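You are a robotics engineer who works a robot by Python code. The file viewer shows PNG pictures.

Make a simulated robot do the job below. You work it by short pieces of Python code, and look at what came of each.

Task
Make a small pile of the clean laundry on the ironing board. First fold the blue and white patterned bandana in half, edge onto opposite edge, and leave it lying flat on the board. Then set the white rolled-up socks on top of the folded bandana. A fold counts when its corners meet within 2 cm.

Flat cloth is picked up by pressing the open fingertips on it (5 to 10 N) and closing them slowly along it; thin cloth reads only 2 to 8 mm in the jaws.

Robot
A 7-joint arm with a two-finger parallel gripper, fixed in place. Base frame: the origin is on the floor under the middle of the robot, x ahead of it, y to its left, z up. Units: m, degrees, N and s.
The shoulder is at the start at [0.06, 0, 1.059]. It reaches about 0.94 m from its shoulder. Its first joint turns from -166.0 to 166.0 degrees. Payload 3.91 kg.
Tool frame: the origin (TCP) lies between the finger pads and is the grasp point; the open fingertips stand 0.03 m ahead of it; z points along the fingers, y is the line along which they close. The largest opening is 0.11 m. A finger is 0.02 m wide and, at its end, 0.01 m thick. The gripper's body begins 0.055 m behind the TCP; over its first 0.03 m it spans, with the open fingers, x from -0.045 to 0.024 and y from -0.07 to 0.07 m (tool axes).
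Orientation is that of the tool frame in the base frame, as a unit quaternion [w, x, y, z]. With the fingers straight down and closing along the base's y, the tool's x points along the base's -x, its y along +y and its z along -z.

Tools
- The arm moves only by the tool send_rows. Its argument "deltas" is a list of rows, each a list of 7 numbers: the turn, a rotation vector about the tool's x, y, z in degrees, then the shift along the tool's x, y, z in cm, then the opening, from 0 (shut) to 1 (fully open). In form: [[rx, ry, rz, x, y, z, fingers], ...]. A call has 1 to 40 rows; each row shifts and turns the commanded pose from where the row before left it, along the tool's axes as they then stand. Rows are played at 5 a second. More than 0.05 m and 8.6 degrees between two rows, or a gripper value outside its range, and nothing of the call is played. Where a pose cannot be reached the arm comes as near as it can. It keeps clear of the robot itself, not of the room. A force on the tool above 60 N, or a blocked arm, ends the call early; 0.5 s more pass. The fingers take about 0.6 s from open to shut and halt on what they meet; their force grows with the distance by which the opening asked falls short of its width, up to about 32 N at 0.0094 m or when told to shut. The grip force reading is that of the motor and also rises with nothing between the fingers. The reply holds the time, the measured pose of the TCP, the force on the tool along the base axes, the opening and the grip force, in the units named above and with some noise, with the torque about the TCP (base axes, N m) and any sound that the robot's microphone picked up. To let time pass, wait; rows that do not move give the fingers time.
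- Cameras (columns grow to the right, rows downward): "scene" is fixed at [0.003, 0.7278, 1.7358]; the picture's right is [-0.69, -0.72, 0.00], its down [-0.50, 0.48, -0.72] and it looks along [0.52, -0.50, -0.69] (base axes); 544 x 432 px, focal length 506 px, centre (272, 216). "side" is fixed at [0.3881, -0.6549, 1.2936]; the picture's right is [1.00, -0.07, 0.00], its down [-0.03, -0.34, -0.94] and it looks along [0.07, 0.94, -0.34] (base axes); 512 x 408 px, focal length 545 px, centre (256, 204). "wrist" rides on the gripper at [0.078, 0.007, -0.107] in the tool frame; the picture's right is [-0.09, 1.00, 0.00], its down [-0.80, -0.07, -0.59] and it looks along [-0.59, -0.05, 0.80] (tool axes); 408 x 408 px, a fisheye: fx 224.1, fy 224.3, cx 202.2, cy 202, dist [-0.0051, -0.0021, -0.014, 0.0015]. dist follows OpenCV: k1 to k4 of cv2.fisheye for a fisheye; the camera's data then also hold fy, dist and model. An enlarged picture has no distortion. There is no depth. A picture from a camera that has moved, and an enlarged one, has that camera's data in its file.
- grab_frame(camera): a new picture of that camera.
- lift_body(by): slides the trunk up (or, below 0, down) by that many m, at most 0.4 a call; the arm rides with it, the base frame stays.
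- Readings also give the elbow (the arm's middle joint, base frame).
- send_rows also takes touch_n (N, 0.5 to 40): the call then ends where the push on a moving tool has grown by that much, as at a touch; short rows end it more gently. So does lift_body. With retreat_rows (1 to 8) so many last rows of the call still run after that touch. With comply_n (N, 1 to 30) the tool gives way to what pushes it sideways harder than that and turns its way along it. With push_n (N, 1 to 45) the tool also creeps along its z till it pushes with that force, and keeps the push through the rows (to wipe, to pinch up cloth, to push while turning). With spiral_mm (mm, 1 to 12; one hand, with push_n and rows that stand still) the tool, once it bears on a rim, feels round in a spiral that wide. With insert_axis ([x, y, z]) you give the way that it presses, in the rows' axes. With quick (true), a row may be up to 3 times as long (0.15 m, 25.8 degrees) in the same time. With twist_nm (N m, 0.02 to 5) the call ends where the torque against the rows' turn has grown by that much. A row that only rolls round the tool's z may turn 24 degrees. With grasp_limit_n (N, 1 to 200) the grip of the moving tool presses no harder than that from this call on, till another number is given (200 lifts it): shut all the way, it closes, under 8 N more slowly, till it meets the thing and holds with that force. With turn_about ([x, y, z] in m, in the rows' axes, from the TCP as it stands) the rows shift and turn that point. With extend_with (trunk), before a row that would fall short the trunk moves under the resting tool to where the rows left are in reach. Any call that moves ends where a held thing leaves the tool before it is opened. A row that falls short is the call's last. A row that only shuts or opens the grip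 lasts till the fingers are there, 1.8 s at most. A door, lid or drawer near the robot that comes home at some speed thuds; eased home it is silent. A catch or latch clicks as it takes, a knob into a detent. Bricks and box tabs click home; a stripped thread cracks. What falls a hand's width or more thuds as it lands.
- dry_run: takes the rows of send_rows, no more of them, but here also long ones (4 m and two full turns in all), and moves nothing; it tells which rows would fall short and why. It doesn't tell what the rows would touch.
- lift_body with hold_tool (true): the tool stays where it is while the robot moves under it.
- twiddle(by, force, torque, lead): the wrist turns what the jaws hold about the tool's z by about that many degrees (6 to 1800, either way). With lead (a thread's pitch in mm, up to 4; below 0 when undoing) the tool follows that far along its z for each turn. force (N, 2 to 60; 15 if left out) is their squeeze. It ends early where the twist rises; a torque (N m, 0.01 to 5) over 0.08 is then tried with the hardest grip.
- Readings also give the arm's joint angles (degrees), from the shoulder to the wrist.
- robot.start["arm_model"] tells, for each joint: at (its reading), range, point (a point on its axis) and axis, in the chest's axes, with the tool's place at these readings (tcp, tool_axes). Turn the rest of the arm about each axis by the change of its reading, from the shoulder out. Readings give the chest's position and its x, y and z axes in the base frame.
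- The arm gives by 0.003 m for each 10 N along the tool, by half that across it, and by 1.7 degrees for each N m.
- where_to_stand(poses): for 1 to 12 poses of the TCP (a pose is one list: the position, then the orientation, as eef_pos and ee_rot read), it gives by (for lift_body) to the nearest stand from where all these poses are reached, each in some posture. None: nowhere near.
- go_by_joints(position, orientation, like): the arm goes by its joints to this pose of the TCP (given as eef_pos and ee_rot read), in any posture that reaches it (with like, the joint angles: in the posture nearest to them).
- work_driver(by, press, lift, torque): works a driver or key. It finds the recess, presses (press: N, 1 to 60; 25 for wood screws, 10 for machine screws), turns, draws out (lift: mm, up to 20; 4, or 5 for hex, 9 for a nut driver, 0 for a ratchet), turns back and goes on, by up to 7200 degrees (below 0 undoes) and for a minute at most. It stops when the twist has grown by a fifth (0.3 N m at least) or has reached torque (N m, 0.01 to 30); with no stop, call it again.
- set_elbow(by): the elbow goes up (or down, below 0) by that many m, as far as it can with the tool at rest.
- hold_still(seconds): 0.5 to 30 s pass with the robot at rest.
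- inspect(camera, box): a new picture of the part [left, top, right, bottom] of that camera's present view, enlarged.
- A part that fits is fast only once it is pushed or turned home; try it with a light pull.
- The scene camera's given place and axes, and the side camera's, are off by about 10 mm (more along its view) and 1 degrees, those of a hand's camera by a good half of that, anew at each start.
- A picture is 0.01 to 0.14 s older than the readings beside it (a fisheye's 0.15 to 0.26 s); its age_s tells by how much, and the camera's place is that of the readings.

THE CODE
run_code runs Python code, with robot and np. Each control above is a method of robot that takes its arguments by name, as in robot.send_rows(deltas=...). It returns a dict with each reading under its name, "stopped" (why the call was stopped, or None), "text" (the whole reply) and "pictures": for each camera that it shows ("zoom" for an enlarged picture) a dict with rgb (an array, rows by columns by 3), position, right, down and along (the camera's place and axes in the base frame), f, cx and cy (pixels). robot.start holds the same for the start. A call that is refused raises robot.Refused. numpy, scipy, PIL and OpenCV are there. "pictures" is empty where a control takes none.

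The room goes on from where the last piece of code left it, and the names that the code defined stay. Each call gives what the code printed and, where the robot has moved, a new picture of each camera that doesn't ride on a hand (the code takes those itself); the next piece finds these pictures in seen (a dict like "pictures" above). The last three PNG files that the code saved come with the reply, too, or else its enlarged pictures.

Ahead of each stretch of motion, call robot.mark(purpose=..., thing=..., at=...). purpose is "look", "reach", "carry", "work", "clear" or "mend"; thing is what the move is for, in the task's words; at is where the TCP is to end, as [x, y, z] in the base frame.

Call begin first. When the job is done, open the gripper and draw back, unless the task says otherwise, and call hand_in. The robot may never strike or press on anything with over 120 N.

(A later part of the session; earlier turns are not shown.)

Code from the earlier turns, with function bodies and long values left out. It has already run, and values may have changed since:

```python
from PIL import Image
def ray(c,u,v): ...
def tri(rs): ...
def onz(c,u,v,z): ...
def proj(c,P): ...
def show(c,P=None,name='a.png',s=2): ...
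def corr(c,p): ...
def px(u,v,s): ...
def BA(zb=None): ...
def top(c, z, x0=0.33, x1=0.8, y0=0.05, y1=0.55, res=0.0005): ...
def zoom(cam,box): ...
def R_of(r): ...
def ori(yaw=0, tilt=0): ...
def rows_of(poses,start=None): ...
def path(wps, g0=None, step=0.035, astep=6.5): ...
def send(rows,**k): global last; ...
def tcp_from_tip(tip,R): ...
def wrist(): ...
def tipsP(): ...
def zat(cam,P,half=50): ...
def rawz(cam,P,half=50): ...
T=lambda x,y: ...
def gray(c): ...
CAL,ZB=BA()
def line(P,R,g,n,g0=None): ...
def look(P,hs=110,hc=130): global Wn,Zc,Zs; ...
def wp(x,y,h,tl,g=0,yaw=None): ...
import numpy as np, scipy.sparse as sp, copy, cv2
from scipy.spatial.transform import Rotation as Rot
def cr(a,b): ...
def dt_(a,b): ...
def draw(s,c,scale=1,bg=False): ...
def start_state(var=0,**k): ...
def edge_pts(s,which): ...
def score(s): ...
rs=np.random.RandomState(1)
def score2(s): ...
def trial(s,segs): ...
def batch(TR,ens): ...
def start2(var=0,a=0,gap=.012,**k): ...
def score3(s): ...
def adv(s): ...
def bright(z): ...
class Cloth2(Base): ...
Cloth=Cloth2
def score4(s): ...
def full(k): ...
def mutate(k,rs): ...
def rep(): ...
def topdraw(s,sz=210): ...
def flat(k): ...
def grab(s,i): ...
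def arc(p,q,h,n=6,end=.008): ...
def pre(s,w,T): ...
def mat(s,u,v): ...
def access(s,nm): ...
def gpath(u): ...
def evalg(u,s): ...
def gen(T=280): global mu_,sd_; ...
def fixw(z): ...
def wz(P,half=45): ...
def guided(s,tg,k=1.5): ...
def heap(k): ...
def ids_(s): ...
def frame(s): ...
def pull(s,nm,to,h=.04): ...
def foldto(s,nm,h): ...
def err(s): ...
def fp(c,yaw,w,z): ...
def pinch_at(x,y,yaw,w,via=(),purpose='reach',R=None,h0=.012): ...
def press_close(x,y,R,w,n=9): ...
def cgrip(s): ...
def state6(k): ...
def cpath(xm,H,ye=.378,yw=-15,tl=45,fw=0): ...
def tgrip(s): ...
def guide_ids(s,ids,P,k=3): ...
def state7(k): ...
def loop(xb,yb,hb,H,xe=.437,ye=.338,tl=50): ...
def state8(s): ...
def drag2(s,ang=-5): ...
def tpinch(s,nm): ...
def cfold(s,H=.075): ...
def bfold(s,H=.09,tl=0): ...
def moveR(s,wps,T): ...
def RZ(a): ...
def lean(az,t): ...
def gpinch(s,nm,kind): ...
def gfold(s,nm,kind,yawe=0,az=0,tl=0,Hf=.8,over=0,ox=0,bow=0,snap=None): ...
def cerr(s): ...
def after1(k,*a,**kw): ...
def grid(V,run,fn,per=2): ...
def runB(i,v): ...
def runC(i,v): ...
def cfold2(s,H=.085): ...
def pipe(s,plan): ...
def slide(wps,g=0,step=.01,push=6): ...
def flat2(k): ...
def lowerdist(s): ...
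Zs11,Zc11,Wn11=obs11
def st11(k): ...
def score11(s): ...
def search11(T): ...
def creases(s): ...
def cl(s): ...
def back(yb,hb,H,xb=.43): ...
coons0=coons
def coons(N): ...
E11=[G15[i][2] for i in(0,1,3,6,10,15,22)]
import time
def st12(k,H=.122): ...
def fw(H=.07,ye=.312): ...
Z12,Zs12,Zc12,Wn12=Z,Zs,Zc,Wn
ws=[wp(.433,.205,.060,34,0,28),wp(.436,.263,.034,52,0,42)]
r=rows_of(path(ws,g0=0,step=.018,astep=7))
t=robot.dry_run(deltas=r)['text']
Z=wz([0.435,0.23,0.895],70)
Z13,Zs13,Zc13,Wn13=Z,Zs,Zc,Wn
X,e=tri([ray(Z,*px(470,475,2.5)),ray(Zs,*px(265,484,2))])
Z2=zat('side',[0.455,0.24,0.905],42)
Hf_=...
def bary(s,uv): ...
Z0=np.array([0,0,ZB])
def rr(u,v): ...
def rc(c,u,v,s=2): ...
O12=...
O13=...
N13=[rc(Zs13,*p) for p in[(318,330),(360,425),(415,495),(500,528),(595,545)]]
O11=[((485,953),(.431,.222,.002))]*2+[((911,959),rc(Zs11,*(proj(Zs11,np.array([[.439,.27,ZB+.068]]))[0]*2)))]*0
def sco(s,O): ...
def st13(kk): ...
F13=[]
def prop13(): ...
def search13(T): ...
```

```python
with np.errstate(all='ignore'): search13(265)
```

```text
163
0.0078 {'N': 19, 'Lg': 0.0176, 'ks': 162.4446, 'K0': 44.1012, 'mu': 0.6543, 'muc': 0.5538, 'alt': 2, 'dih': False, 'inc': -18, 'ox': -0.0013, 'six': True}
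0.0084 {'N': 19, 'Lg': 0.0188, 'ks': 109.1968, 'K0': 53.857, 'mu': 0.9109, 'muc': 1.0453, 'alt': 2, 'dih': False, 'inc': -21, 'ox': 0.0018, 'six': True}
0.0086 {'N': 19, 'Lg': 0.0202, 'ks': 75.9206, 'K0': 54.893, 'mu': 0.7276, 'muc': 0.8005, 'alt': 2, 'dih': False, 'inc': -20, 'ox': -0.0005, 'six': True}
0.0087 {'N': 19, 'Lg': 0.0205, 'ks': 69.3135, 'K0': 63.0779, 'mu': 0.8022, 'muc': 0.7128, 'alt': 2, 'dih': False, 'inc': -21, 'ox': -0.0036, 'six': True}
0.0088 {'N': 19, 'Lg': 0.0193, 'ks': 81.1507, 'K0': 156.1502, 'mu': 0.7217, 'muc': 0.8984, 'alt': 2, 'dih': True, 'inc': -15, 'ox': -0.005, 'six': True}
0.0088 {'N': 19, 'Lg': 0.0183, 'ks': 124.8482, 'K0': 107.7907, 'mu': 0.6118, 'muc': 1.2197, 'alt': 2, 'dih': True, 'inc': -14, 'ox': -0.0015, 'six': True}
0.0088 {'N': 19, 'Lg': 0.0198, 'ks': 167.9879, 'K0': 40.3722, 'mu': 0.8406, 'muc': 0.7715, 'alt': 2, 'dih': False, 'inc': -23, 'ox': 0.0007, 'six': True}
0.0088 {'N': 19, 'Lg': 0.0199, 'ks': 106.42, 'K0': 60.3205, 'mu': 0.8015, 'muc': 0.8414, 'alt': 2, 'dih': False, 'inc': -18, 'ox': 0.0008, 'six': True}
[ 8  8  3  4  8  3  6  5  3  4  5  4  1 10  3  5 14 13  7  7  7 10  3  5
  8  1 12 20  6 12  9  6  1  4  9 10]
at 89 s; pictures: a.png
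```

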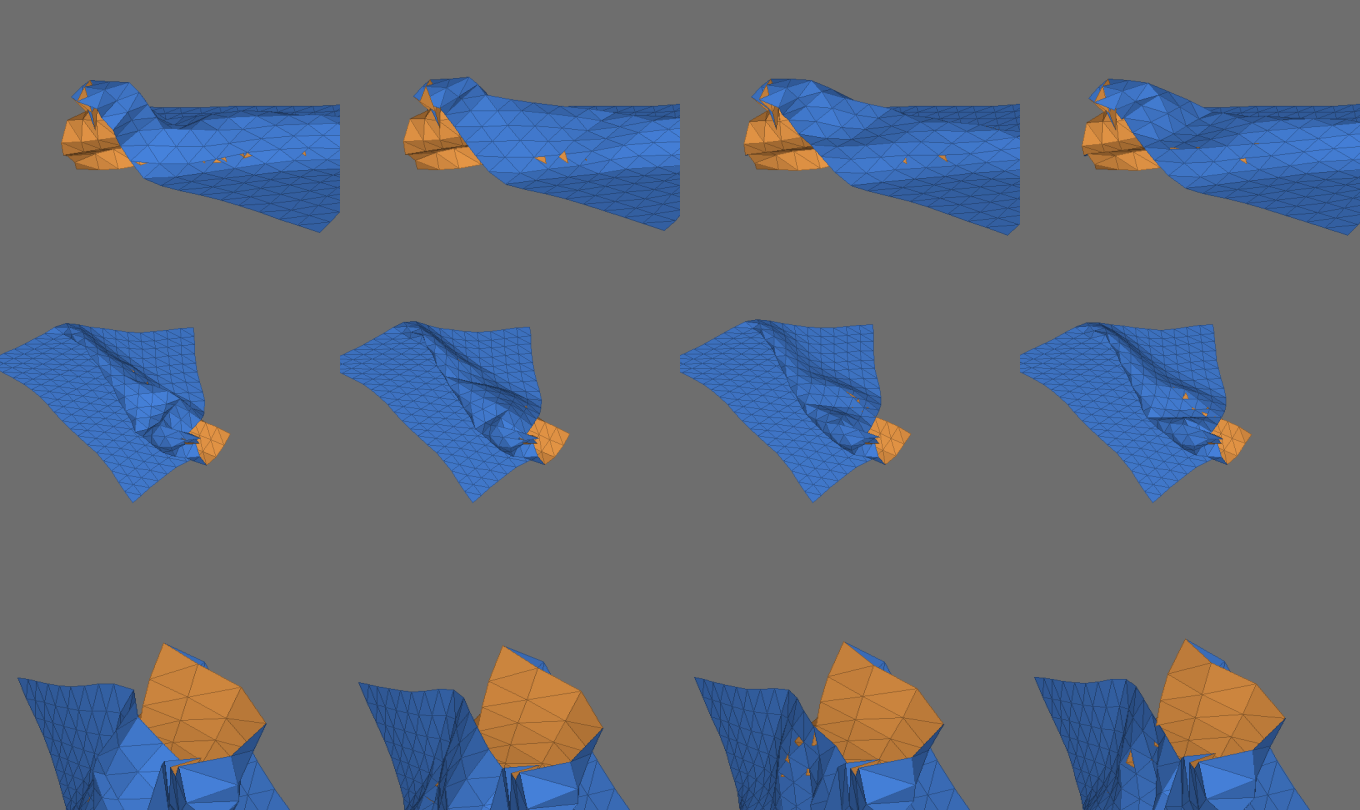

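```python
E13=[F13[i][2] for i in (0,1,2,4,5)]+[r[2] for r in F13 if r[1]['Lg']<.0145 and r[1]['N']==19][:1]
def land(s,x,y,h,tl,yw):
    s=s.copy();s.move([((.436+x)/2,(.263+y)/2,(.034+h)/2-.002,(52+tl)/2,(42+yw)/2),(x,y,h,tl,yw)],.7);s.release(.5);return s
t0=time.time();rows=[];rows2=[];R13={}
for v in [(.443,.300,.011,55,45),(.44,.300,.011,62,20),(.437,.300,.011,62,0),(.445,.300,.011,62,65),(.44,.295,.02,72,35)]:
    r=[land(s,*v) for s in E13];r2=[]
    for s in r:
        s=s.copy();gfold(s,'B','pt',over=.005,bow=0);r2.append(s)
    R13[v]=r;print(v,[cerr(s)[0] for s in r],[cerr(s) for s in r2],int(time.time()-t0))
    rows.append(np.hstack([topdraw(s) for s in r]));rows2.append(np.hstack([topdraw(s) for s in r2]))
Image.fromarray(np.vstack(rows)).save('a.png');Image.fromarray(np.vstack(rows2)).save('b.png')
```

```text
(0.443, 0.3, 0.011, 55, 45) [62, 55, 58, 64, 81, 79] [(33, 49), (22, 13), (49, 18), (100, 27), (59, 42), (71, 23)] 17
(0.44, 0.3, 0.011, 62, 20) [78, 77, 58, 63, 55, 74] [(66, 30), (73, 21), (50, 18), (16, 23), (16, 9), (66, 26)] 34
(0.437, 0.3, 0.011, 62, 0) [73, 73, 56, 59, 59, 72] [(78, 38), (76, 20), (49, 19), (24, 10), (18, 13), (12, 20)] 50
(0.445, 0.3, 0.011, 62, 65) [103, 49, 65, 64, 53, 66] [(38, 36), (31, 22), (58, 40), (114, 20), (25, 18), (56, 17)] 67
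(0.44, 0.295, 0.02, 72, 35) [59, 57, 56, 60, 58, 79] [(44, 51), (22, 11), (47, 18), (9, 23), (15, 9), (74, 23)] 83
at 89 s; pictures: a.png, b.png
```

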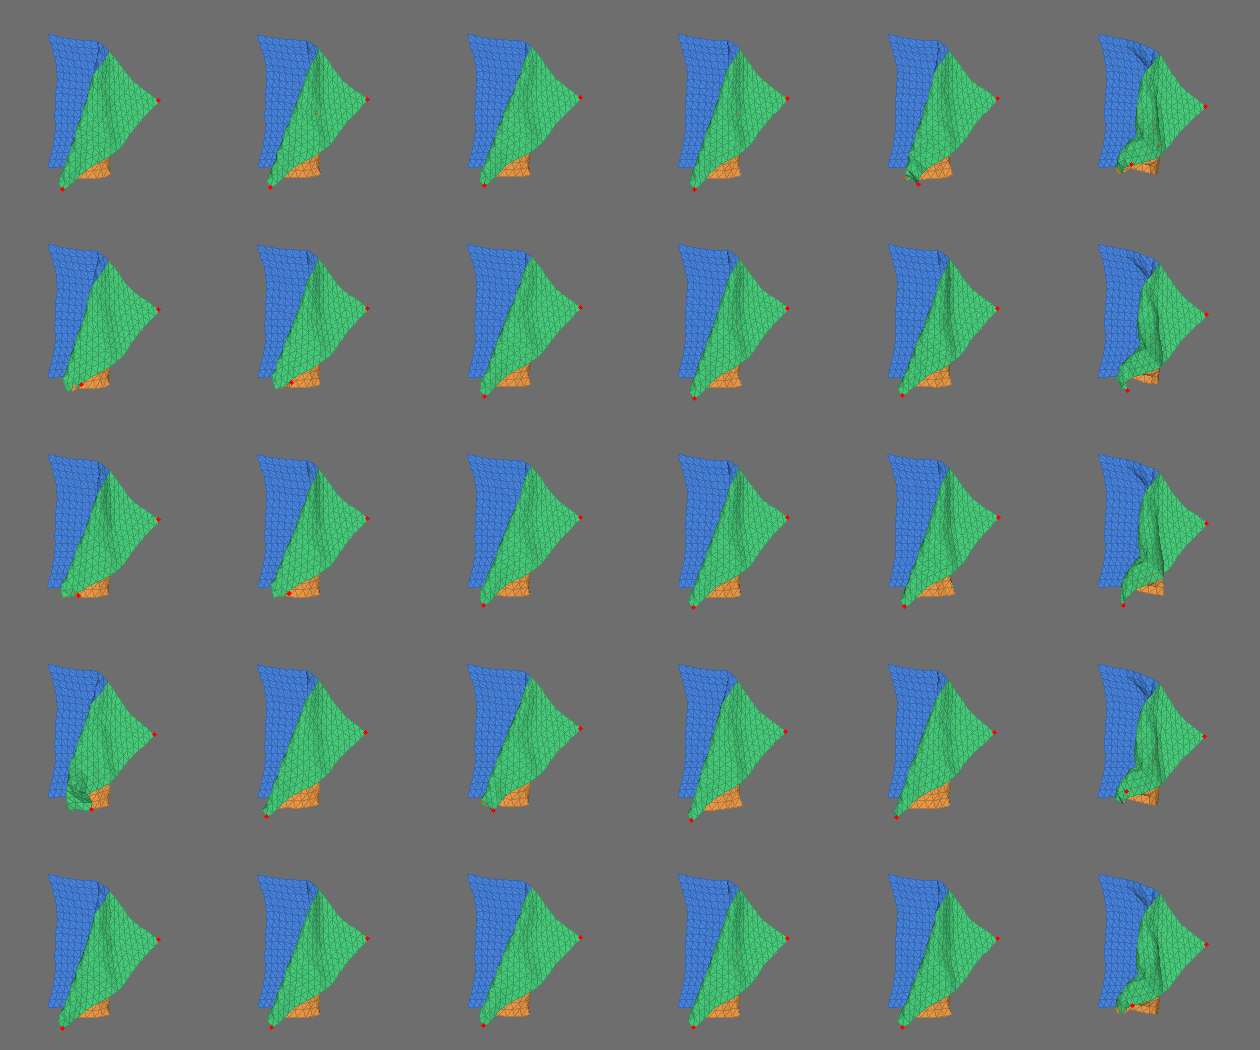

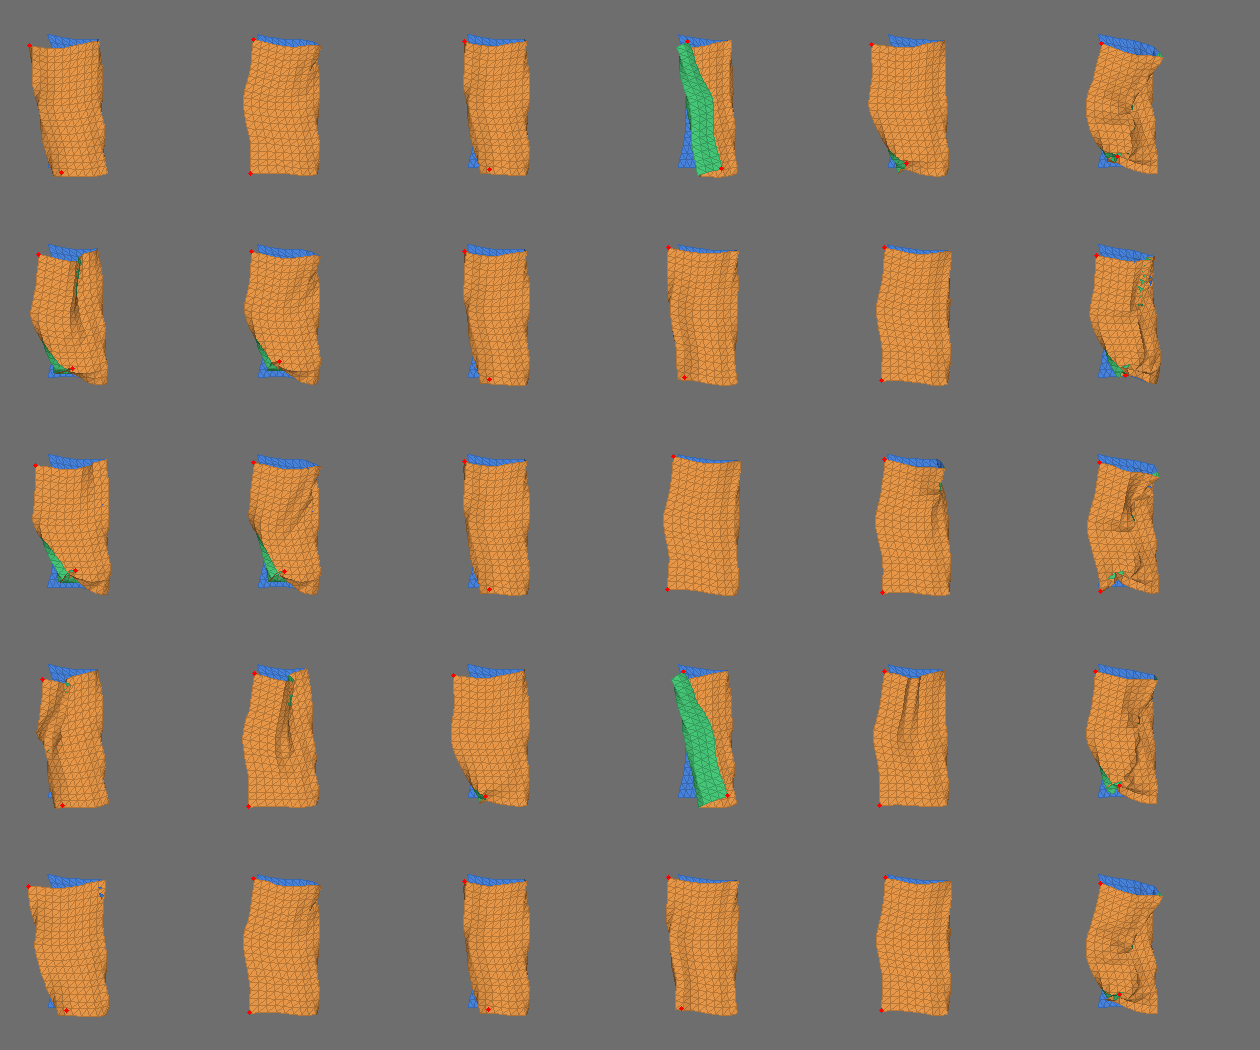

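```python
def bpt(s,mid,over=0.,ox=0.,T=1.5,he=.012):
    s=s.copy();gpinch(s,'B','pt');j=ids_(s)['A']
    moveR(s,[(np.array(m),RZ(0)) for m in mid],T*.75)
    moveR(s,[(s.x[j]*[1,1,0]+[ox,over,he],RZ(0))],T*.3);s.release(.35);return s
PB={'str':[(.615,.14,.06),(.66,.22,.095),(.715,.315,.045)],
'in':[(.595,.15,.06),(.61,.25,.08),(.68,.335,.04)],
'out':[(.65,.115,.05),(.715,.2,.11),(.735,.31,.05)],
'low':[(.615,.14,.035),(.66,.22,.05),(.715,.315,.03)]}
t0=time.time();E14=[F13[i][2] for i in (0,1,2,3,4,6)];ims={k:[] for k in PB}
for v in [(.443,.300,.014,55,40),(.458,.300,.014,55,40),(.45,.312,.014,55,40)]:
    r=[land(s,*v) for s in E14];R13[v]=r;print(v,[tuple(np.round(s.x[0,:2]*1000).astype(int).tolist()) for s in r],[cl(s) for s in r])
    for k,mid in PB.items():
        r2=[bpt(s,mid) for s in r];print('  ',k,[cerr(s) for s in r2],int(time.time()-t0));ims[k].append(np.hstack([topdraw(s) for s in r2]))
Image.fromarray(np.vstack(ims['str']+ims['in'])).save('a.png');Image.fromarray(np.vstack(ims['out']+ims['low'])).save('b.png')
```

```text
(0.443, 0.3, 0.014, 55, 40) [(389, 329), (393, 330), (418, 290), (395, 328), (390, 325), (428, 285)] [8, 8, 8, 8, 8, 9]
   str [(31, 23), (22, 17), (23, 18), (23, 24), (18, 9), (23, 9)] 14
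   in [(33, 24), (27, 15), (25, 33), (23, 21), (24, 14), (25, 17)] 24
   out [(282, 44), (220, 26), (198, 34), (245, 28), (272, 17), (262, 54)] 33
   low [(31, 23), (21, 16), (20, 14), (22, 17), (22, 4), (25, 9)] 43
(0.458, 0.3, 0.014, 55, 40) [(400, 316), (411, 303), (400, 332), (398, 331), (389, 326), (404, 347)] [9, 9, 9, 8, 8, 9]
   str [(27, 19), (24, 13), (20, 16), (21, 19), (20, 10), (24, 7)] 58
   in [(31, 23), (25, 13), (25, 27), (23, 22), (21, 8), (25, 12)] 69
   out [(55, 23), (65, 18), (222, 30), (238, 29), (273, 17), (79, 30)] 78
   low [(31, 20), (23, 13), (23, 13), (21, 13), (13, 8), (23, 10)] 88
(0.45, 0.312, 0.014, 55, 40) [(396, 342), (402, 348), (409, 315), (421, 306), (405, 308), (434, 302)] [9, 9, 9, 9, 9, 9]
   str [(34, 19), (27, 7), (29, 16), (28, 7), (25, 6), (31, 6)] 104
   in [(35, 24), (30, 10), (22, 31), (28, 17), (29, 8), (30, 9)] 113
   out [(74, 23), (75, 18), (235, 28), (244, 16), (199, 24), (152, 44)] 123
   low [(33, 20), (28, 10), (55, 20), (27, 11), (27, 6), (31, 7)] 132
at 89 s; pictures: a.png, b.png
```

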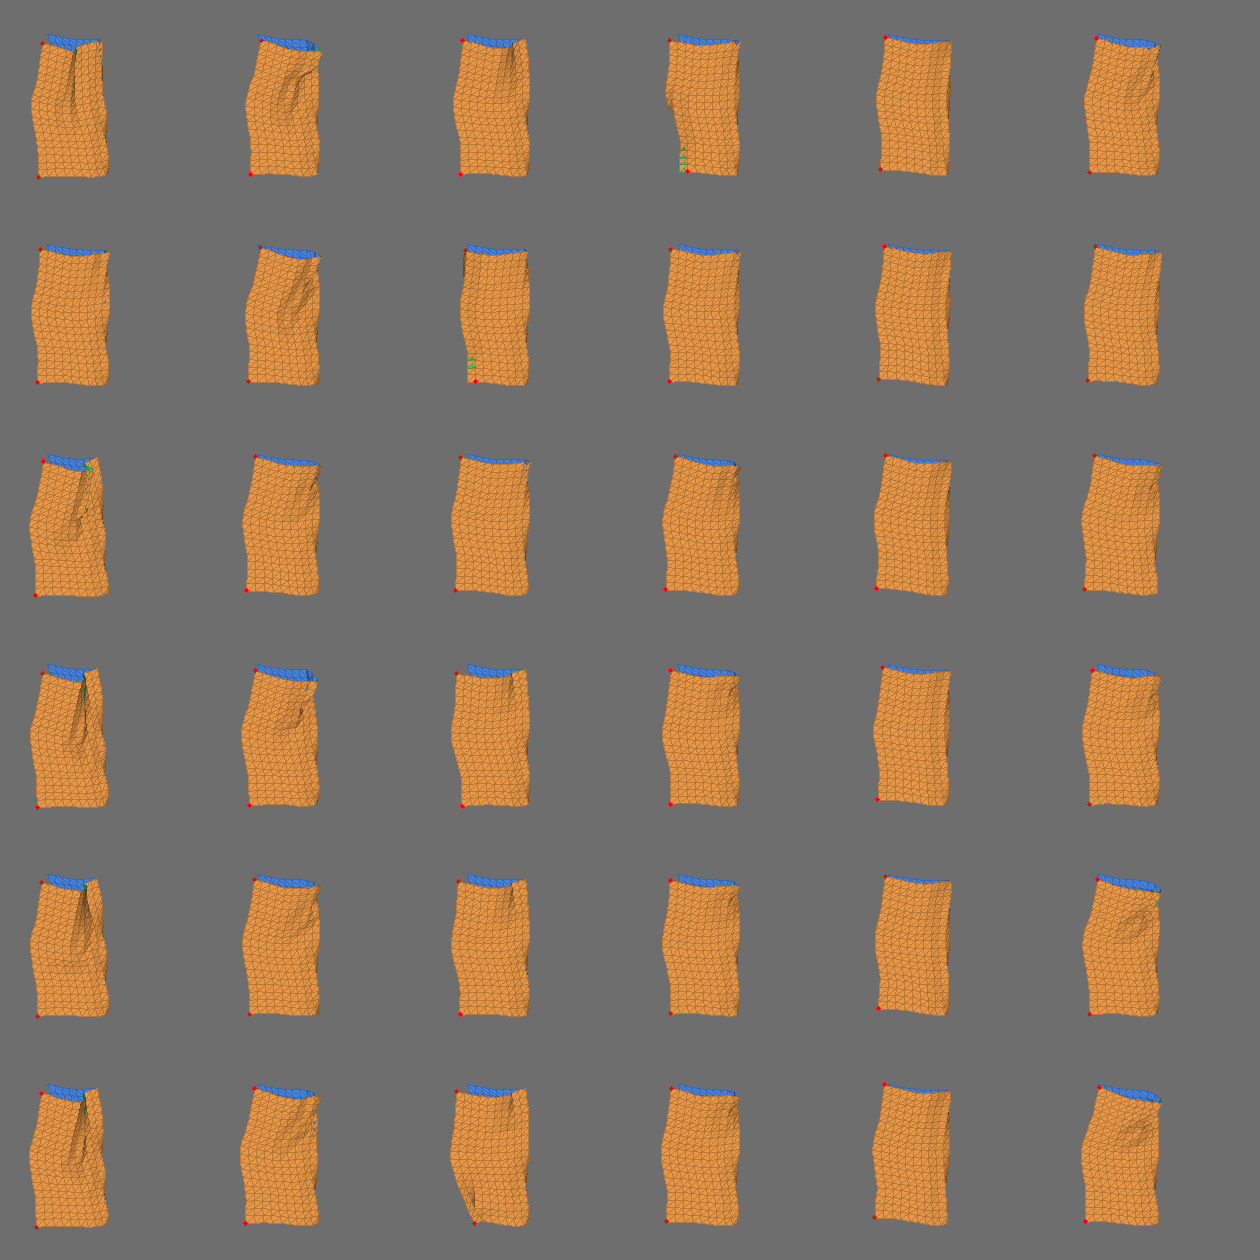

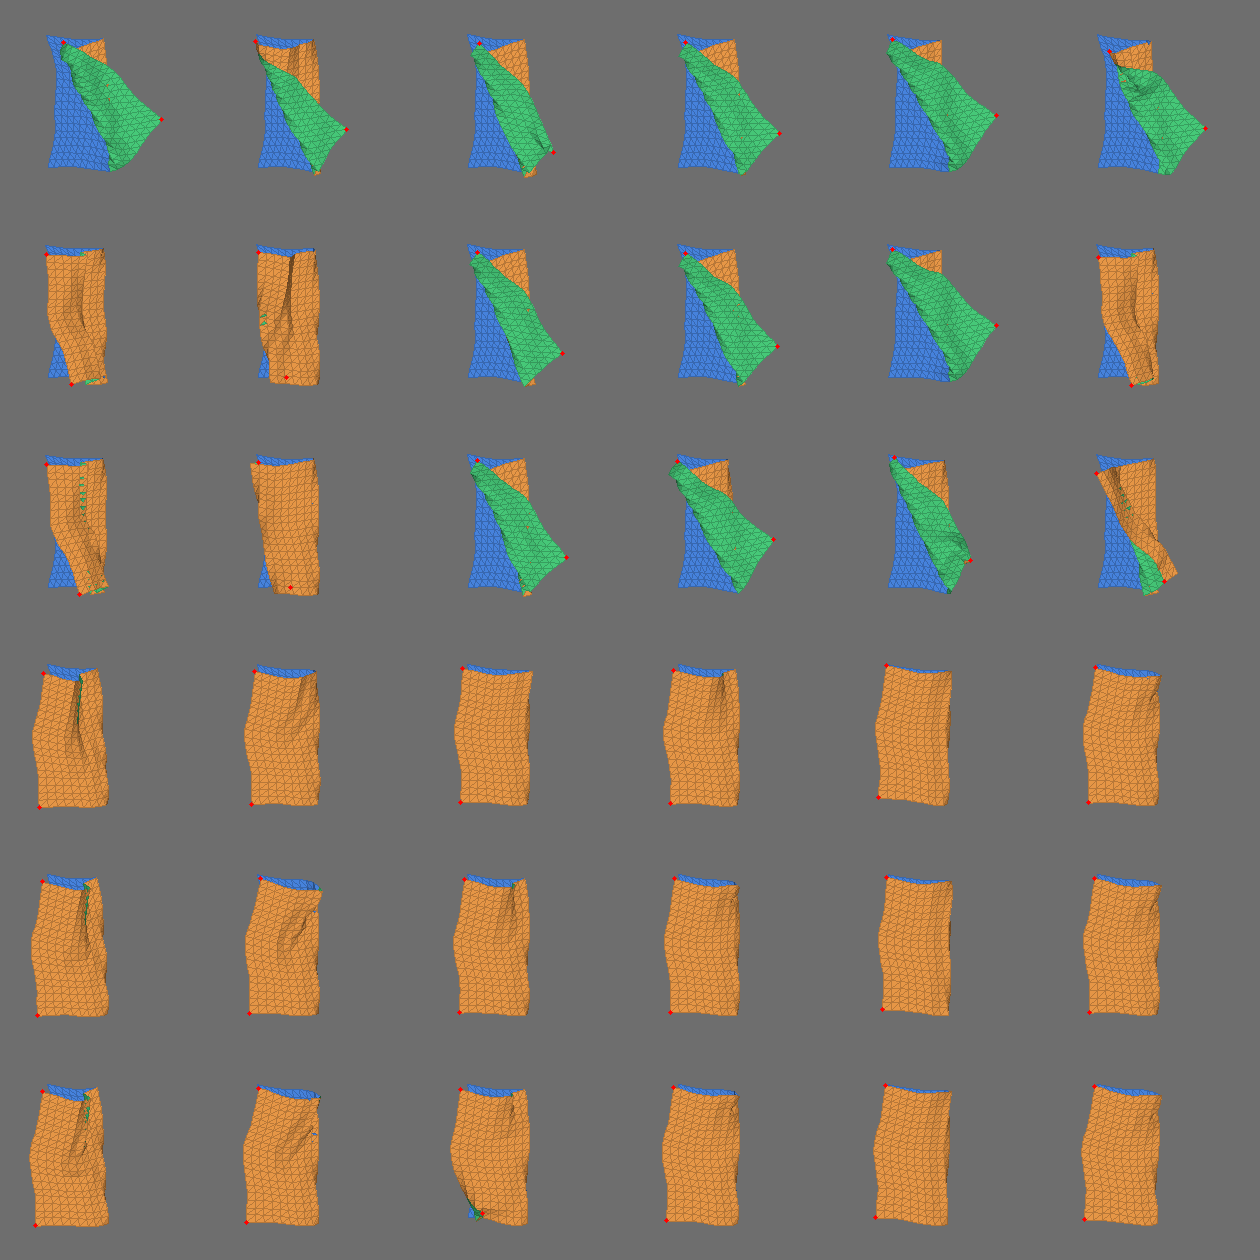

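```python
def dv(s): c=s.corners();return np.round(np.r_[(c['C']-c['D'])[:2],(c['B']-c['A'])[:2]]*1000).astype(int).tolist()
print([np.round(s.x[7:11,1:]*1000).astype(int).tolist() for s in E14])
PB['m']=[(.615,.14,.045),(.658,.22,.07),(.715,.312,.035)]
t0=time.time();ims=[]
for v in [(.455,.278,.014,55,40),(.455,.29,.014,55,40),(.47,.28,.014,55,40),(.47,.292,.014,55,40),(.46,.29,.014,55,15),(.46,.29,.014,55,60)]:
    r=[land(s,*v) for s in E14];R13[v]=r;print(v,[tuple(np.round(s.x[0,:2]*1000).astype(int).tolist()) for s in r],[cl(s) for s in r])
    r2=[bpt(s,PB['m'],-.005,.006) for s in r];print('  ',[cerr(s) for s in r2],[dv(s) for s in r2],int(time.time()-t0));ims.append(np.hstack([topdraw(s) for s in r2]))
Image.fromarray(np.vstack(ims)).save('a.png')
```

```text
[[[229, 10], [212, 12], [225, 0], [242, 0]], [[230, 10], [213, 13], [225, 0], [242, 0]], [[229, 11], [212, 12], [225, 0], [242, 0]], [[228, 12], [211, 10], [225, 0], [242, 0]], [[227, 16], [211, 10], [225, 0], [242, 0]], [[230, 10], [213, 13], [225, 0], [242, 0]]]
(0.455, 0.278, 0.014, 55, 40) [(389, 328), (392, 328), (393, 318), (393, 323), (383, 315), (399, 338)] [8, 8, 8, 8, 8, 8]
   [(29, 16), (19, 14), (17, 18), (18, 14), (25, 3), (21, 16)] [[-17, 25, -16, 5], [-16, 12, -14, -1], [-11, 14, -13, 12], [-13, 13, -13, 5], [-1, 26, -2, 1], [-16, 14, -12, -11]] 14
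(0.455, 0.29, 0.014, 55, 40) [(391, 329), (398, 338), (394, 321), (395, 326), (387, 320), (402, 343)] [8, 8, 8, 8, 8, 9]
   [(30, 17), (21, 14), (17, 17), (18, 9), (22, 6), (22, 11)] [[-17, 25, -16, 7], [-15, 16, -11, -10], [-11, 14, -13, 12], [-9, 17, -9, 3], [3, 22, 2, -5], [-14, 18, -11, -2]] 28
(0.47, 0.28, 0.014, 55, 40) [(386, 325), (397, 334), (398, 327), (423, 288), (388, 320), (406, 345)] [8, 8, 8, 8, 9, 9]
   [(25, 22), (20, 16), (19, 16), (21, 9), (27, 4), (21, 9)] [[-18, -18, -23, -2], [-15, 14, -11, -11], [-9, 18, -11, 12], [-8, 20, -8, 3], [5, 27, 3, -3], [-12, 18, -10, 1]] 43
(0.47, 0.292, 0.014, 55, 40) [(402, 303), (404, 342), (400, 330), (401, 336), (392, 325), (408, 348)] [9, 9, 9, 9, 9, 9]
   [(23, 12), (24, 8), (23, 10), (22, 8), (28, 4), (23, 8)] [[-11, 21, -8, -9], [-10, 22, -7, -3], [-11, 21, -10, 2], [-8, 21, -8, 3], [5, 28, 4, -2], [-10, 21, -8, 2]] 57
(0.46, 0.29, 0.014, 55, 15) [(394, 337), (458, 277), (397, 325), (398, 331), (385, 316), (405, 346)] [9, 9, 8, 8, 8, 9]
   [(34, 16), (82, 16), (21, 16), (20, 11), (21, 3), (22, 9)] [[-18, 29, -15, 6], [22, -80, -9, -14], [-9, 19, -10, 13], [-9, 19, -9, 7], [2, 21, 0, -2], [-11, 20, -9, 1]] 71
(0.46, 0.29, 0.014, 55, 60) [(448, 272), (458, 281), (396, 326), (395, 329), (390, 323), (396, 337)] [8, 8, 8, 8, 8, 8]
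   [(75, 20), (78, 14), (20, 17), (18, 9), (25, 6), (20, 13)] [[14, -75, -18, 10], [26, -74, -12, -7], [-17, 11, -16, 6], [-9, 16, -9, 3], [5, 25, 4, -4], [-16, 13, -13, 2]] 85
at 89 s; pictures: a.png
```

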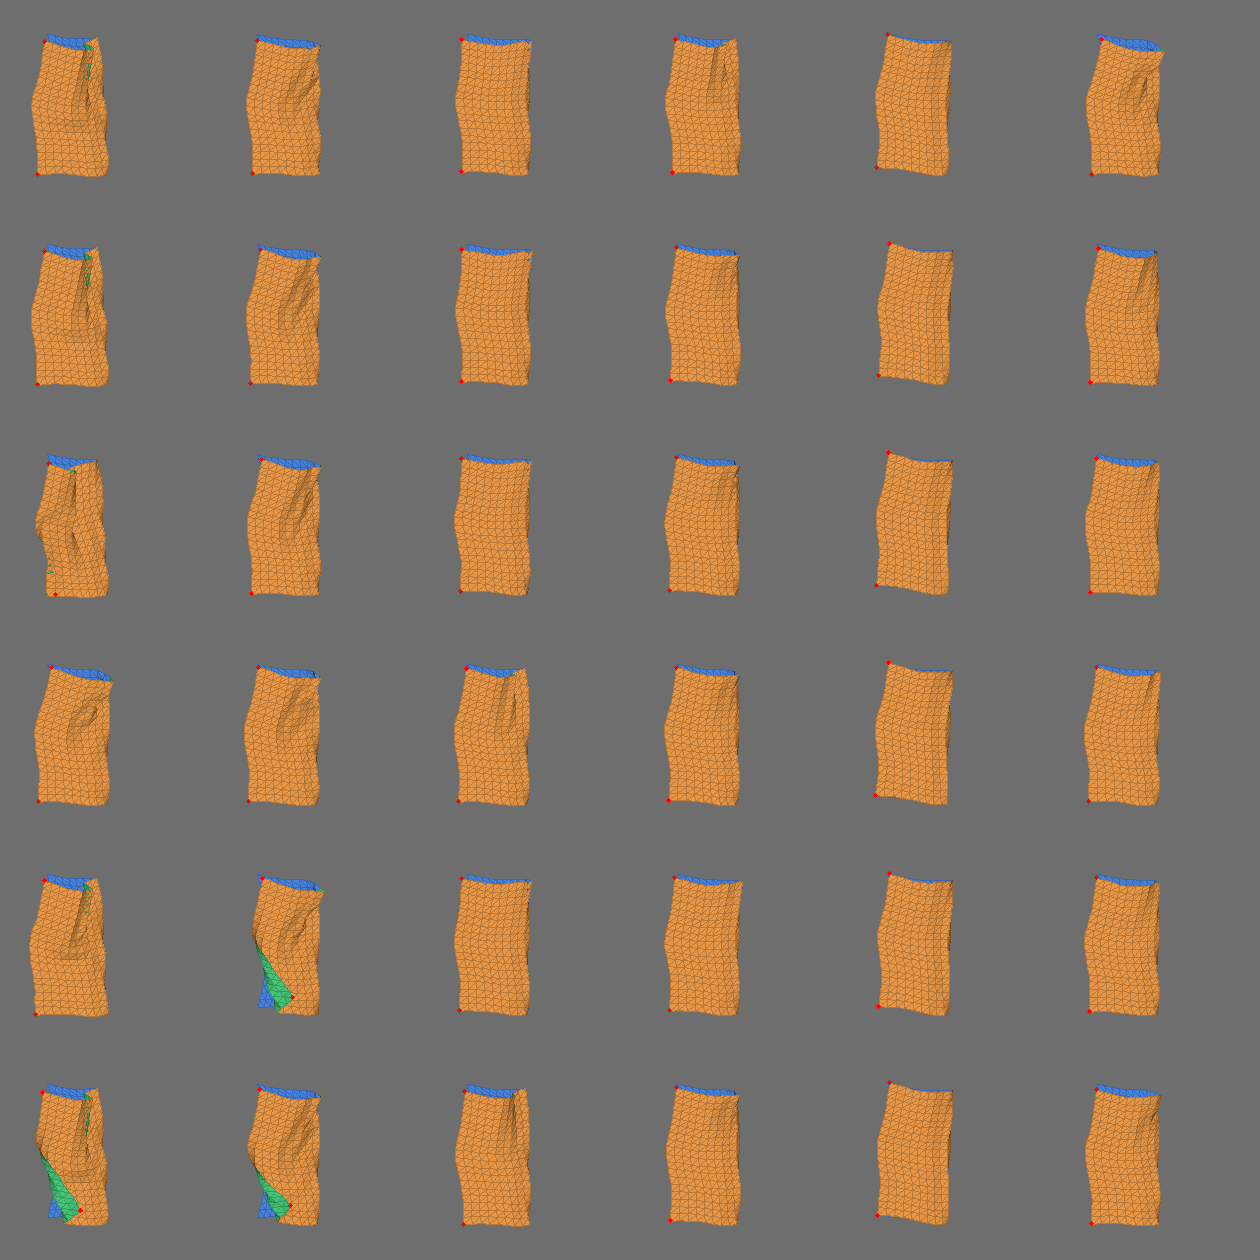

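```python
s=E14[0];print(np.round(np.linalg.norm(np.diff(s.X[:19],axis=0),axis=1)*1000,1),np.round(np.linalg.norm(np.diff(s.X[-19:],axis=0),axis=1)*1000,1))
def crl(s):
    G_=s.x.reshape(s.N,s.N,3);o=[]
    for r in G_[::3]:
        j=s.N-1
        while j>0 and r[j-1,1]<r[j,1]: j-=1
        o.append(int(1000*r[j,1]))
    return o
for s in E14[:3]: print(crl(s))
r=R13[(.455,.29,.014,55,40)];print([crl(s) for s in r])
t0=time.time();ims=[]
for n,mid in {'m':PB['m'],'b1':[(.62,.09,.012),(.645,.14,.04),(.67,.22,.06),(.715,.312,.03)],'b2':[(.60,.08,.012),(.61,.14,.04),(.655,.22,.06),(.715,.312,.03)],'b3':[(.655,.085,.012),(.67,.15,.04),(.68,.22,.05),(.715,.312,.03)],'vl':[(.615,.14,.02),(.655,.22,.03),(.715,.312,.02)],'vi':[(.59,.15,.03),(.60,.24,.04),(.68,.31,.03)]}.items():
    r2=[bpt(s,mid,-.005,.006) for s in r];print(n,[cerr(s) for s in r2],[int(1000*s.x[:,2].max()) for s in r2],crl(r2[1]),crl(r2[3]),int(time.time()-t0));ims.append(np.hstack([topdraw(s) for s in r2]))
Image.fromarray(np.vstack(ims)).save('a.png');ims=[]
for n,(bk,fwd) in {'rb':([(.435,.21,.075,34,28),(.432,.15,.065,20,15),(.432,.14,.04,16,14)],[(.435,.2,.04,34,28),(.452,.275,.014,55,40)]),'rb2':([(.435,.22,.05,45,38),(.432,.17,.06,35,30)],[(.44,.22,.03,45,35),(.452,.275,.014,55,40)])}.items():
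    r2=[]
    for s in E14:
        s=s.copy();s.move(bk,1.2);s.move(fwd,1.2);s.release(.5);r2.append(bpt(s,PB['m'],-.005,.006))
    print(n,[dv(s) for s in r2],[int(1000*s.x[:,2].max()) for s in r2],int(time.time()-t0));ims.append(np.hstack([topdraw(s) for s in r2]))
Image.fromarray(np.vstack(ims)).save('b.png')
```

```text
[19.9 19.8 19.6 19.4 19.2 18.8 18.2 17.7 17.5 17.2 16.8 16.1 15.4 14.9
 14.5 14.2 14.1 14. ] [18.6 18.8 18.7 18.3 18.1 18.1 17.9 17.6 17.3 17.  16.7 16.5 16.3 16.1
 16.1 16.1 16.1 16. ]
[212, 218, 228, 227, 236, 241, 106]
[213, 218, 227, 225, 233, 237, 109]
[211, 218, 223, 222, 222, 225, 102]
[[222, 219, 228, 227, 236, 241, 106], [223, 218, 227, 224, 229, 233, 109], [214, 218, 223, 222, 222, 225, 104], [216, 218, 225, 222, 221, 224, 103], [213, 218, 227, 226, 234, 238, 109], [224, 219, 228, 223, 222, 231, 109]]
m [(30, 17), (21, 14), (17, 17), (18, 9), (22, 6), (22, 11)] [32, 27, 16, 28, 21, 29] [224, 219, 226, 222, 220, 226, 218] [225, 219, 221, 222, 220, 223, 220] 9
b1 [(20, 17), (19, 10), (17, 20), (19, 14), (5, 13), (22, 13)] [19, 30, 16, 27, 19, 29] [224, 218, 222, 222, 220, 224, 222] [223, 218, 218, 222, 220, 223, 230] 18
b2 [(20, 20), (20, 17), (17, 15), (19, 14), (13, 7), (23, 7)] [21, 25, 24, 23, 21, 16] [224, 219, 224, 222, 220, 225, 207] [224, 219, 221, 222, 220, 223, 230] 27
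b3 [(19, 19), (57, 22), (59, 21), (21, 21), (57, 8), (34, 23)] [16, 35, 33, 16, 27, 29] [222, 218, 224, 222, 221, 224, 232] [225, 219, 224, 222, 220, 224, 219] 36
vl [(30, 18), (21, 13), (19, 17), (20, 15), (25, 3), (22, 11)] [34, 27, 31, 29, 21, 29] [224, 220, 226, 222, 220, 226, 218] [224, 219, 223, 222, 220, 223, 230] 47
vi [(34, 16), (23, 14), (21, 18), (21, 10), (27, 5), (23, 12)] [35, 22, 16, 26, 22, 24] [224, 220, 227, 222, 223, 230, 216] [225, 220, 225, 222, 219, 223, 220] 57
rb [[-8, -10, -5, -33], [1, -7, -2, -21], [-16, 5, -18, 10], [-12, 11, -13, 5], [-2, 15, -3, -8], [49, 13, -10, 2]] [15, 16, 16, 27, 35, 29] 81
rb2 [[-24, -7, -25, -1], [-10, 23, -6, -8], [-17, 8, -17, 6], [-13, -9, -10, 4], [0, 14, -1, -6], [6, -66, -35, -1]] [29, 26, 32, 24, 21, 47] 106
at 89 s; pictures: a.png, b.png
```

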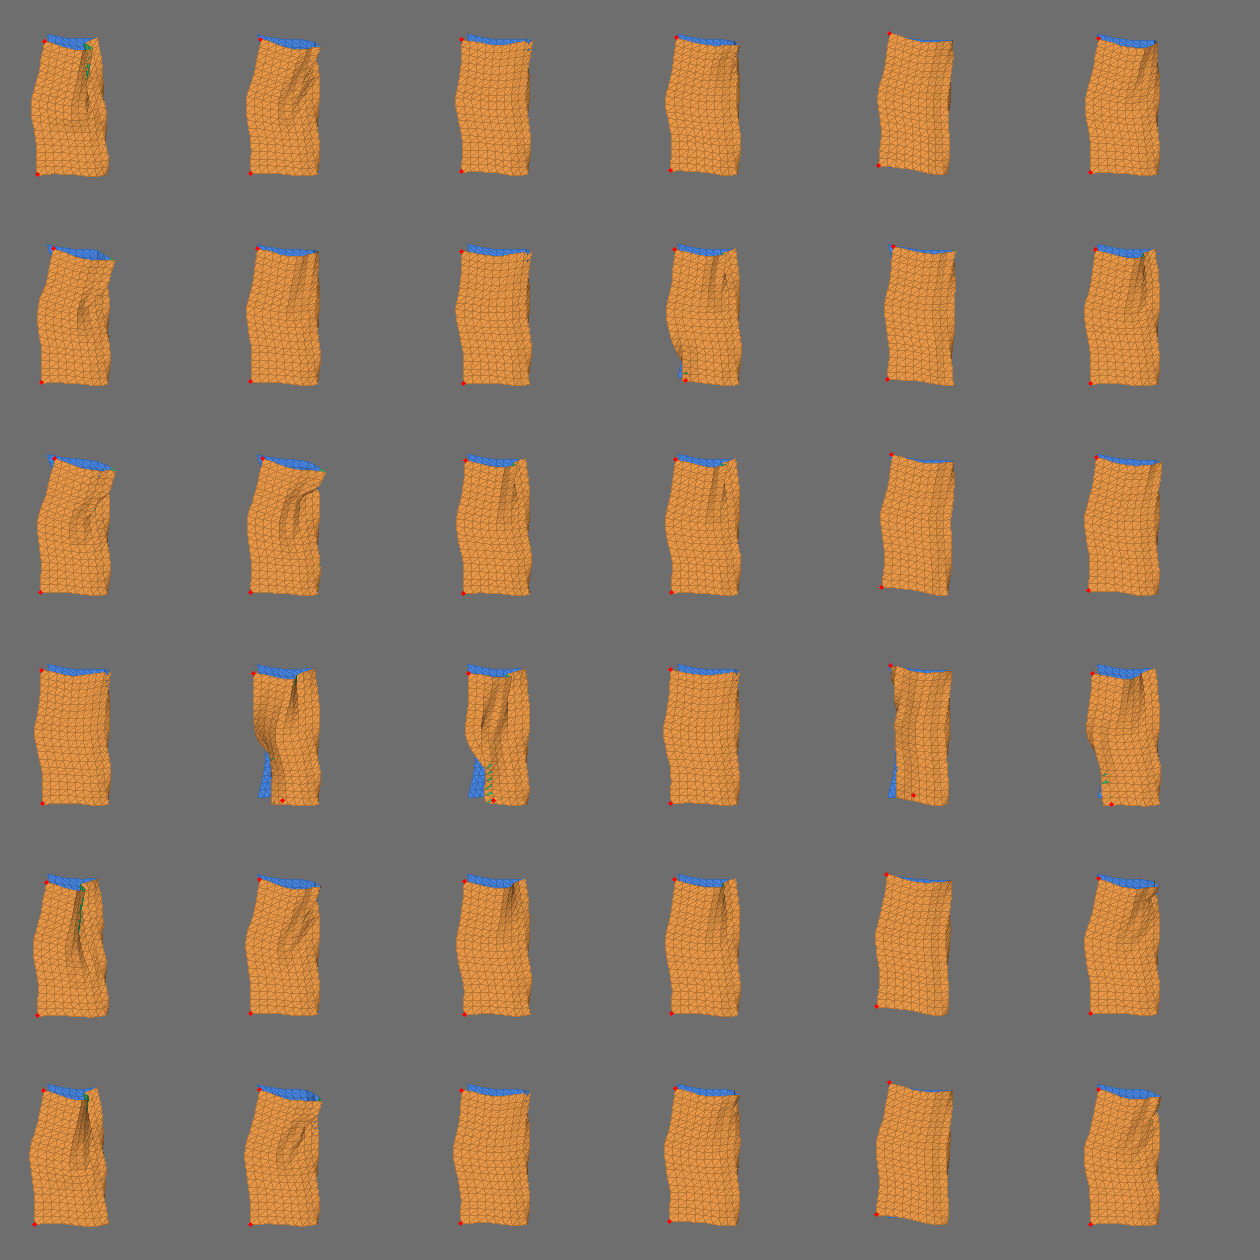

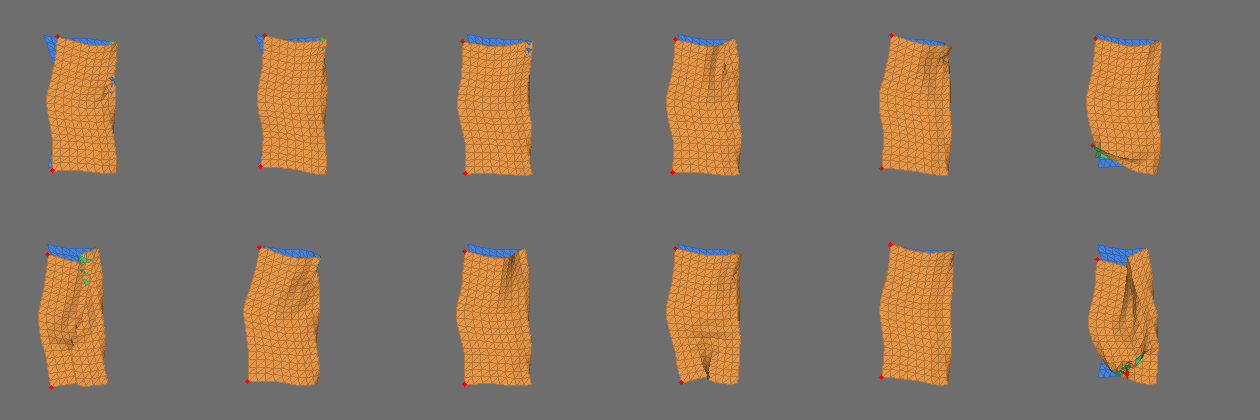

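```python
coons=coons0
s=Cloth(N=19);print(np.round(np.linalg.norm(np.diff(s.X[:19],axis=0),axis=1)*1000,1))
F13w=F13;F13=[]
t0=time.time()
with np.errstate(all='ignore'):
    for r in F13w[:36]:
        for N_ in (19,17):
            try: q=st13(dict(r[1],N=N_))
            except ValueError: continue
            if np.isfinite(q[0]): F13.append(q)
        if time.time()-t0>255: break
    F13.sort(key=lambda f:f[0]);search13(0)
```

```text
[16.9 16.9 16.9 16.9 17.  17.1 17.  16.9 17.  17.2 17.5 17.6 17.4 17.1
 17.  16.9 16.9 16.9]
68
0.0087 {'N': 19, 'Lg': 0.0202, 'ks': 75.9206, 'K0': 54.893, 'mu': 0.7276, 'muc': 0.8005, 'alt': 2, 'dih': False, 'inc': -20, 'ox': -0.0005, 'six': True}
0.0087 {'N': 19, 'Lg': 0.0176, 'ks': 162.4446, 'K0': 44.1012, 'mu': 0.6543, 'muc': 0.5538, 'alt': 2, 'dih': False, 'inc': -18, 'ox': -0.0013, 'six': True}
0.0087 {'N': 19, 'Lg': 0.0198, 'ks': 167.9879, 'K0': 40.3722, 'mu': 0.8406, 'muc': 0.7715, 'alt': 2, 'dih': False, 'inc': -23, 'ox': 0.0007, 'six': True}
0.0088 {'N': 19, 'Lg': 0.0199, 'ks': 106.42, 'K0': 60.3205, 'mu': 0.8015, 'muc': 0.8414, 'alt': 2, 'dih': False, 'inc': -18, 'ox': 0.0008, 'six': True}
0.0089 {'N': 19, 'Lg': 0.0239, 'ks': 116.3957, 'K0': 49.1119, 'mu': 0.8227, 'muc': 0.7467, 'alt': 2, 'dih': False, 'inc': -24, 'ox': 0.0011, 'six': True}
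0.009 {'N': 17, 'Lg': 0.0129, 'ks': 66.7256, 'K0': 165.6582, 'mu': 0.9093, 'muc': 1.2643, 'alt': 2, 'dih': False, 'inc': -21, 'ox': -0.0021, 'six': True}
0.009 {'N': 19, 'Lg': 0.0163, 'ks': 113.2135, 'K0': 56.0552, 'mu': 0.6461, 'muc': 0.8603, 'alt': 2, 'dih': False, 'inc': -17, 'ox': 0.0008, 'six': True}
0.009 {'N': 17, 'Lg': 0.0202, 'ks': 75.9206, 'K0': 54.893, 'mu': 0.7276, 'muc': 0.8005, 'alt': 2, 'dih': False, 'inc': -20, 'ox': -0.0005, 'six': True}
[ 6  6  3  4  9  9 14  5  5  3  4  4  1  9  2  2 13 10 15 15 15  2  6 10
 10  6 13 16  3 11  9  7  6  6  4  9]
at 89 s; pictures: a.png
```

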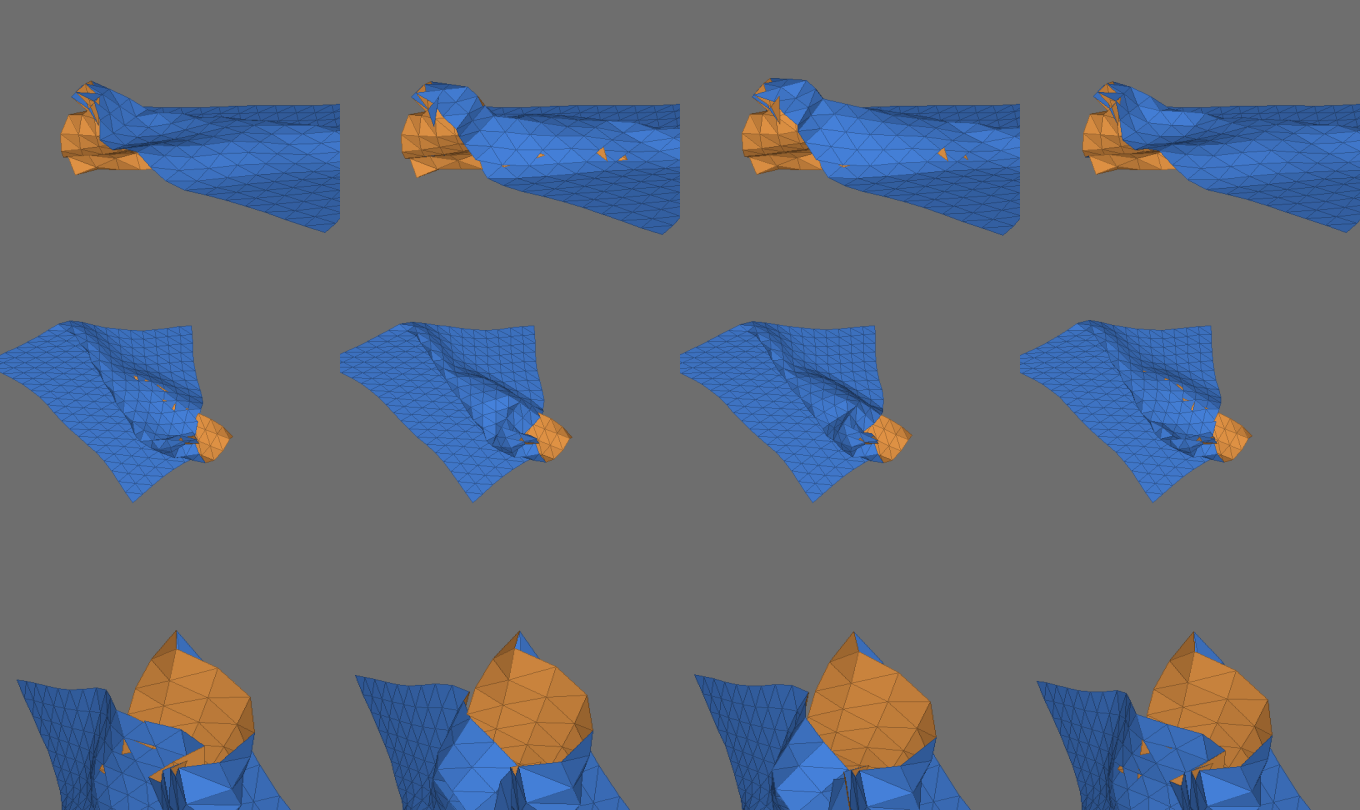

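```python
with np.errstate(all='ignore'): search13(265)
```

```text
151
0.0085 {'N': 19, 'Lg': 0.0168, 'ks': 76.1221, 'K0': 100.6901, 'mu': 0.7086, 'muc': 0.9487, 'alt': 2, 'dih': True, 'inc': -20, 'ox': -0.0027, 'six': True}
0.0087 {'N': 19, 'Lg': 0.019, 'ks': 140.4463, 'K0': 40.0347, 'mu': 0.7942, 'muc': 0.7938, 'alt': 2, 'dih': False, 'inc': -14, 'ox': 0.0003, 'six': True}
0.0087 {'N': 19, 'Lg': 0.0202, 'ks': 75.9206, 'K0': 54.893, 'mu': 0.7276, 'muc': 0.8005, 'alt': 2, 'dih': False, 'inc': -20, 'ox': -0.0005, 'six': True}
0.0087 {'N': 19, 'Lg': 0.0176, 'ks': 162.4446, 'K0': 44.1012, 'mu': 0.6543, 'muc': 0.5538, 'alt': 2, 'dih': False, 'inc': -18, 'ox': -0.0013, 'six': True}
0.0087 {'N': 19, 'Lg': 0.0198, 'ks': 167.9879, 'K0': 40.3722, 'mu': 0.8406, 'muc': 0.7715, 'alt': 2, 'dih': False, 'inc': -23, 'ox': 0.0007, 'six': True}
0.0088 {'N': 19, 'Lg': 0.0204, 'ks': 55.8557, 'K0': 39.6179, 'mu': 0.7891, 'muc': 0.7852, 'alt': 2, 'dih': False, 'inc': -27, 'ox': -0.0, 'six': True}
0.0088 {'N': 19, 'Lg': 0.0205, 'ks': 88.4534, 'K0': 65.8648, 'mu': 0.7802, 'muc': 0.9117, 'alt': 2, 'dih': False, 'inc': -26, 'ox': 0.0023, 'six': True}
0.0088 {'N': 19, 'Lg': 0.0199, 'ks': 106.42, 'K0': 60.3205, 'mu': 0.8015, 'muc': 0.8414, 'alt': 2, 'dih': False, 'inc': -18, 'ox': 0.0008, 'six': True}
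[ 7  7  3  2  6  9  3  5  5  4  5  5  2 15  2  5 12  5 15 15 15  2  5  9
 10  6 13 16  5 14 10  2  4  4  7  9]
at 89 s; pictures: a.png
```

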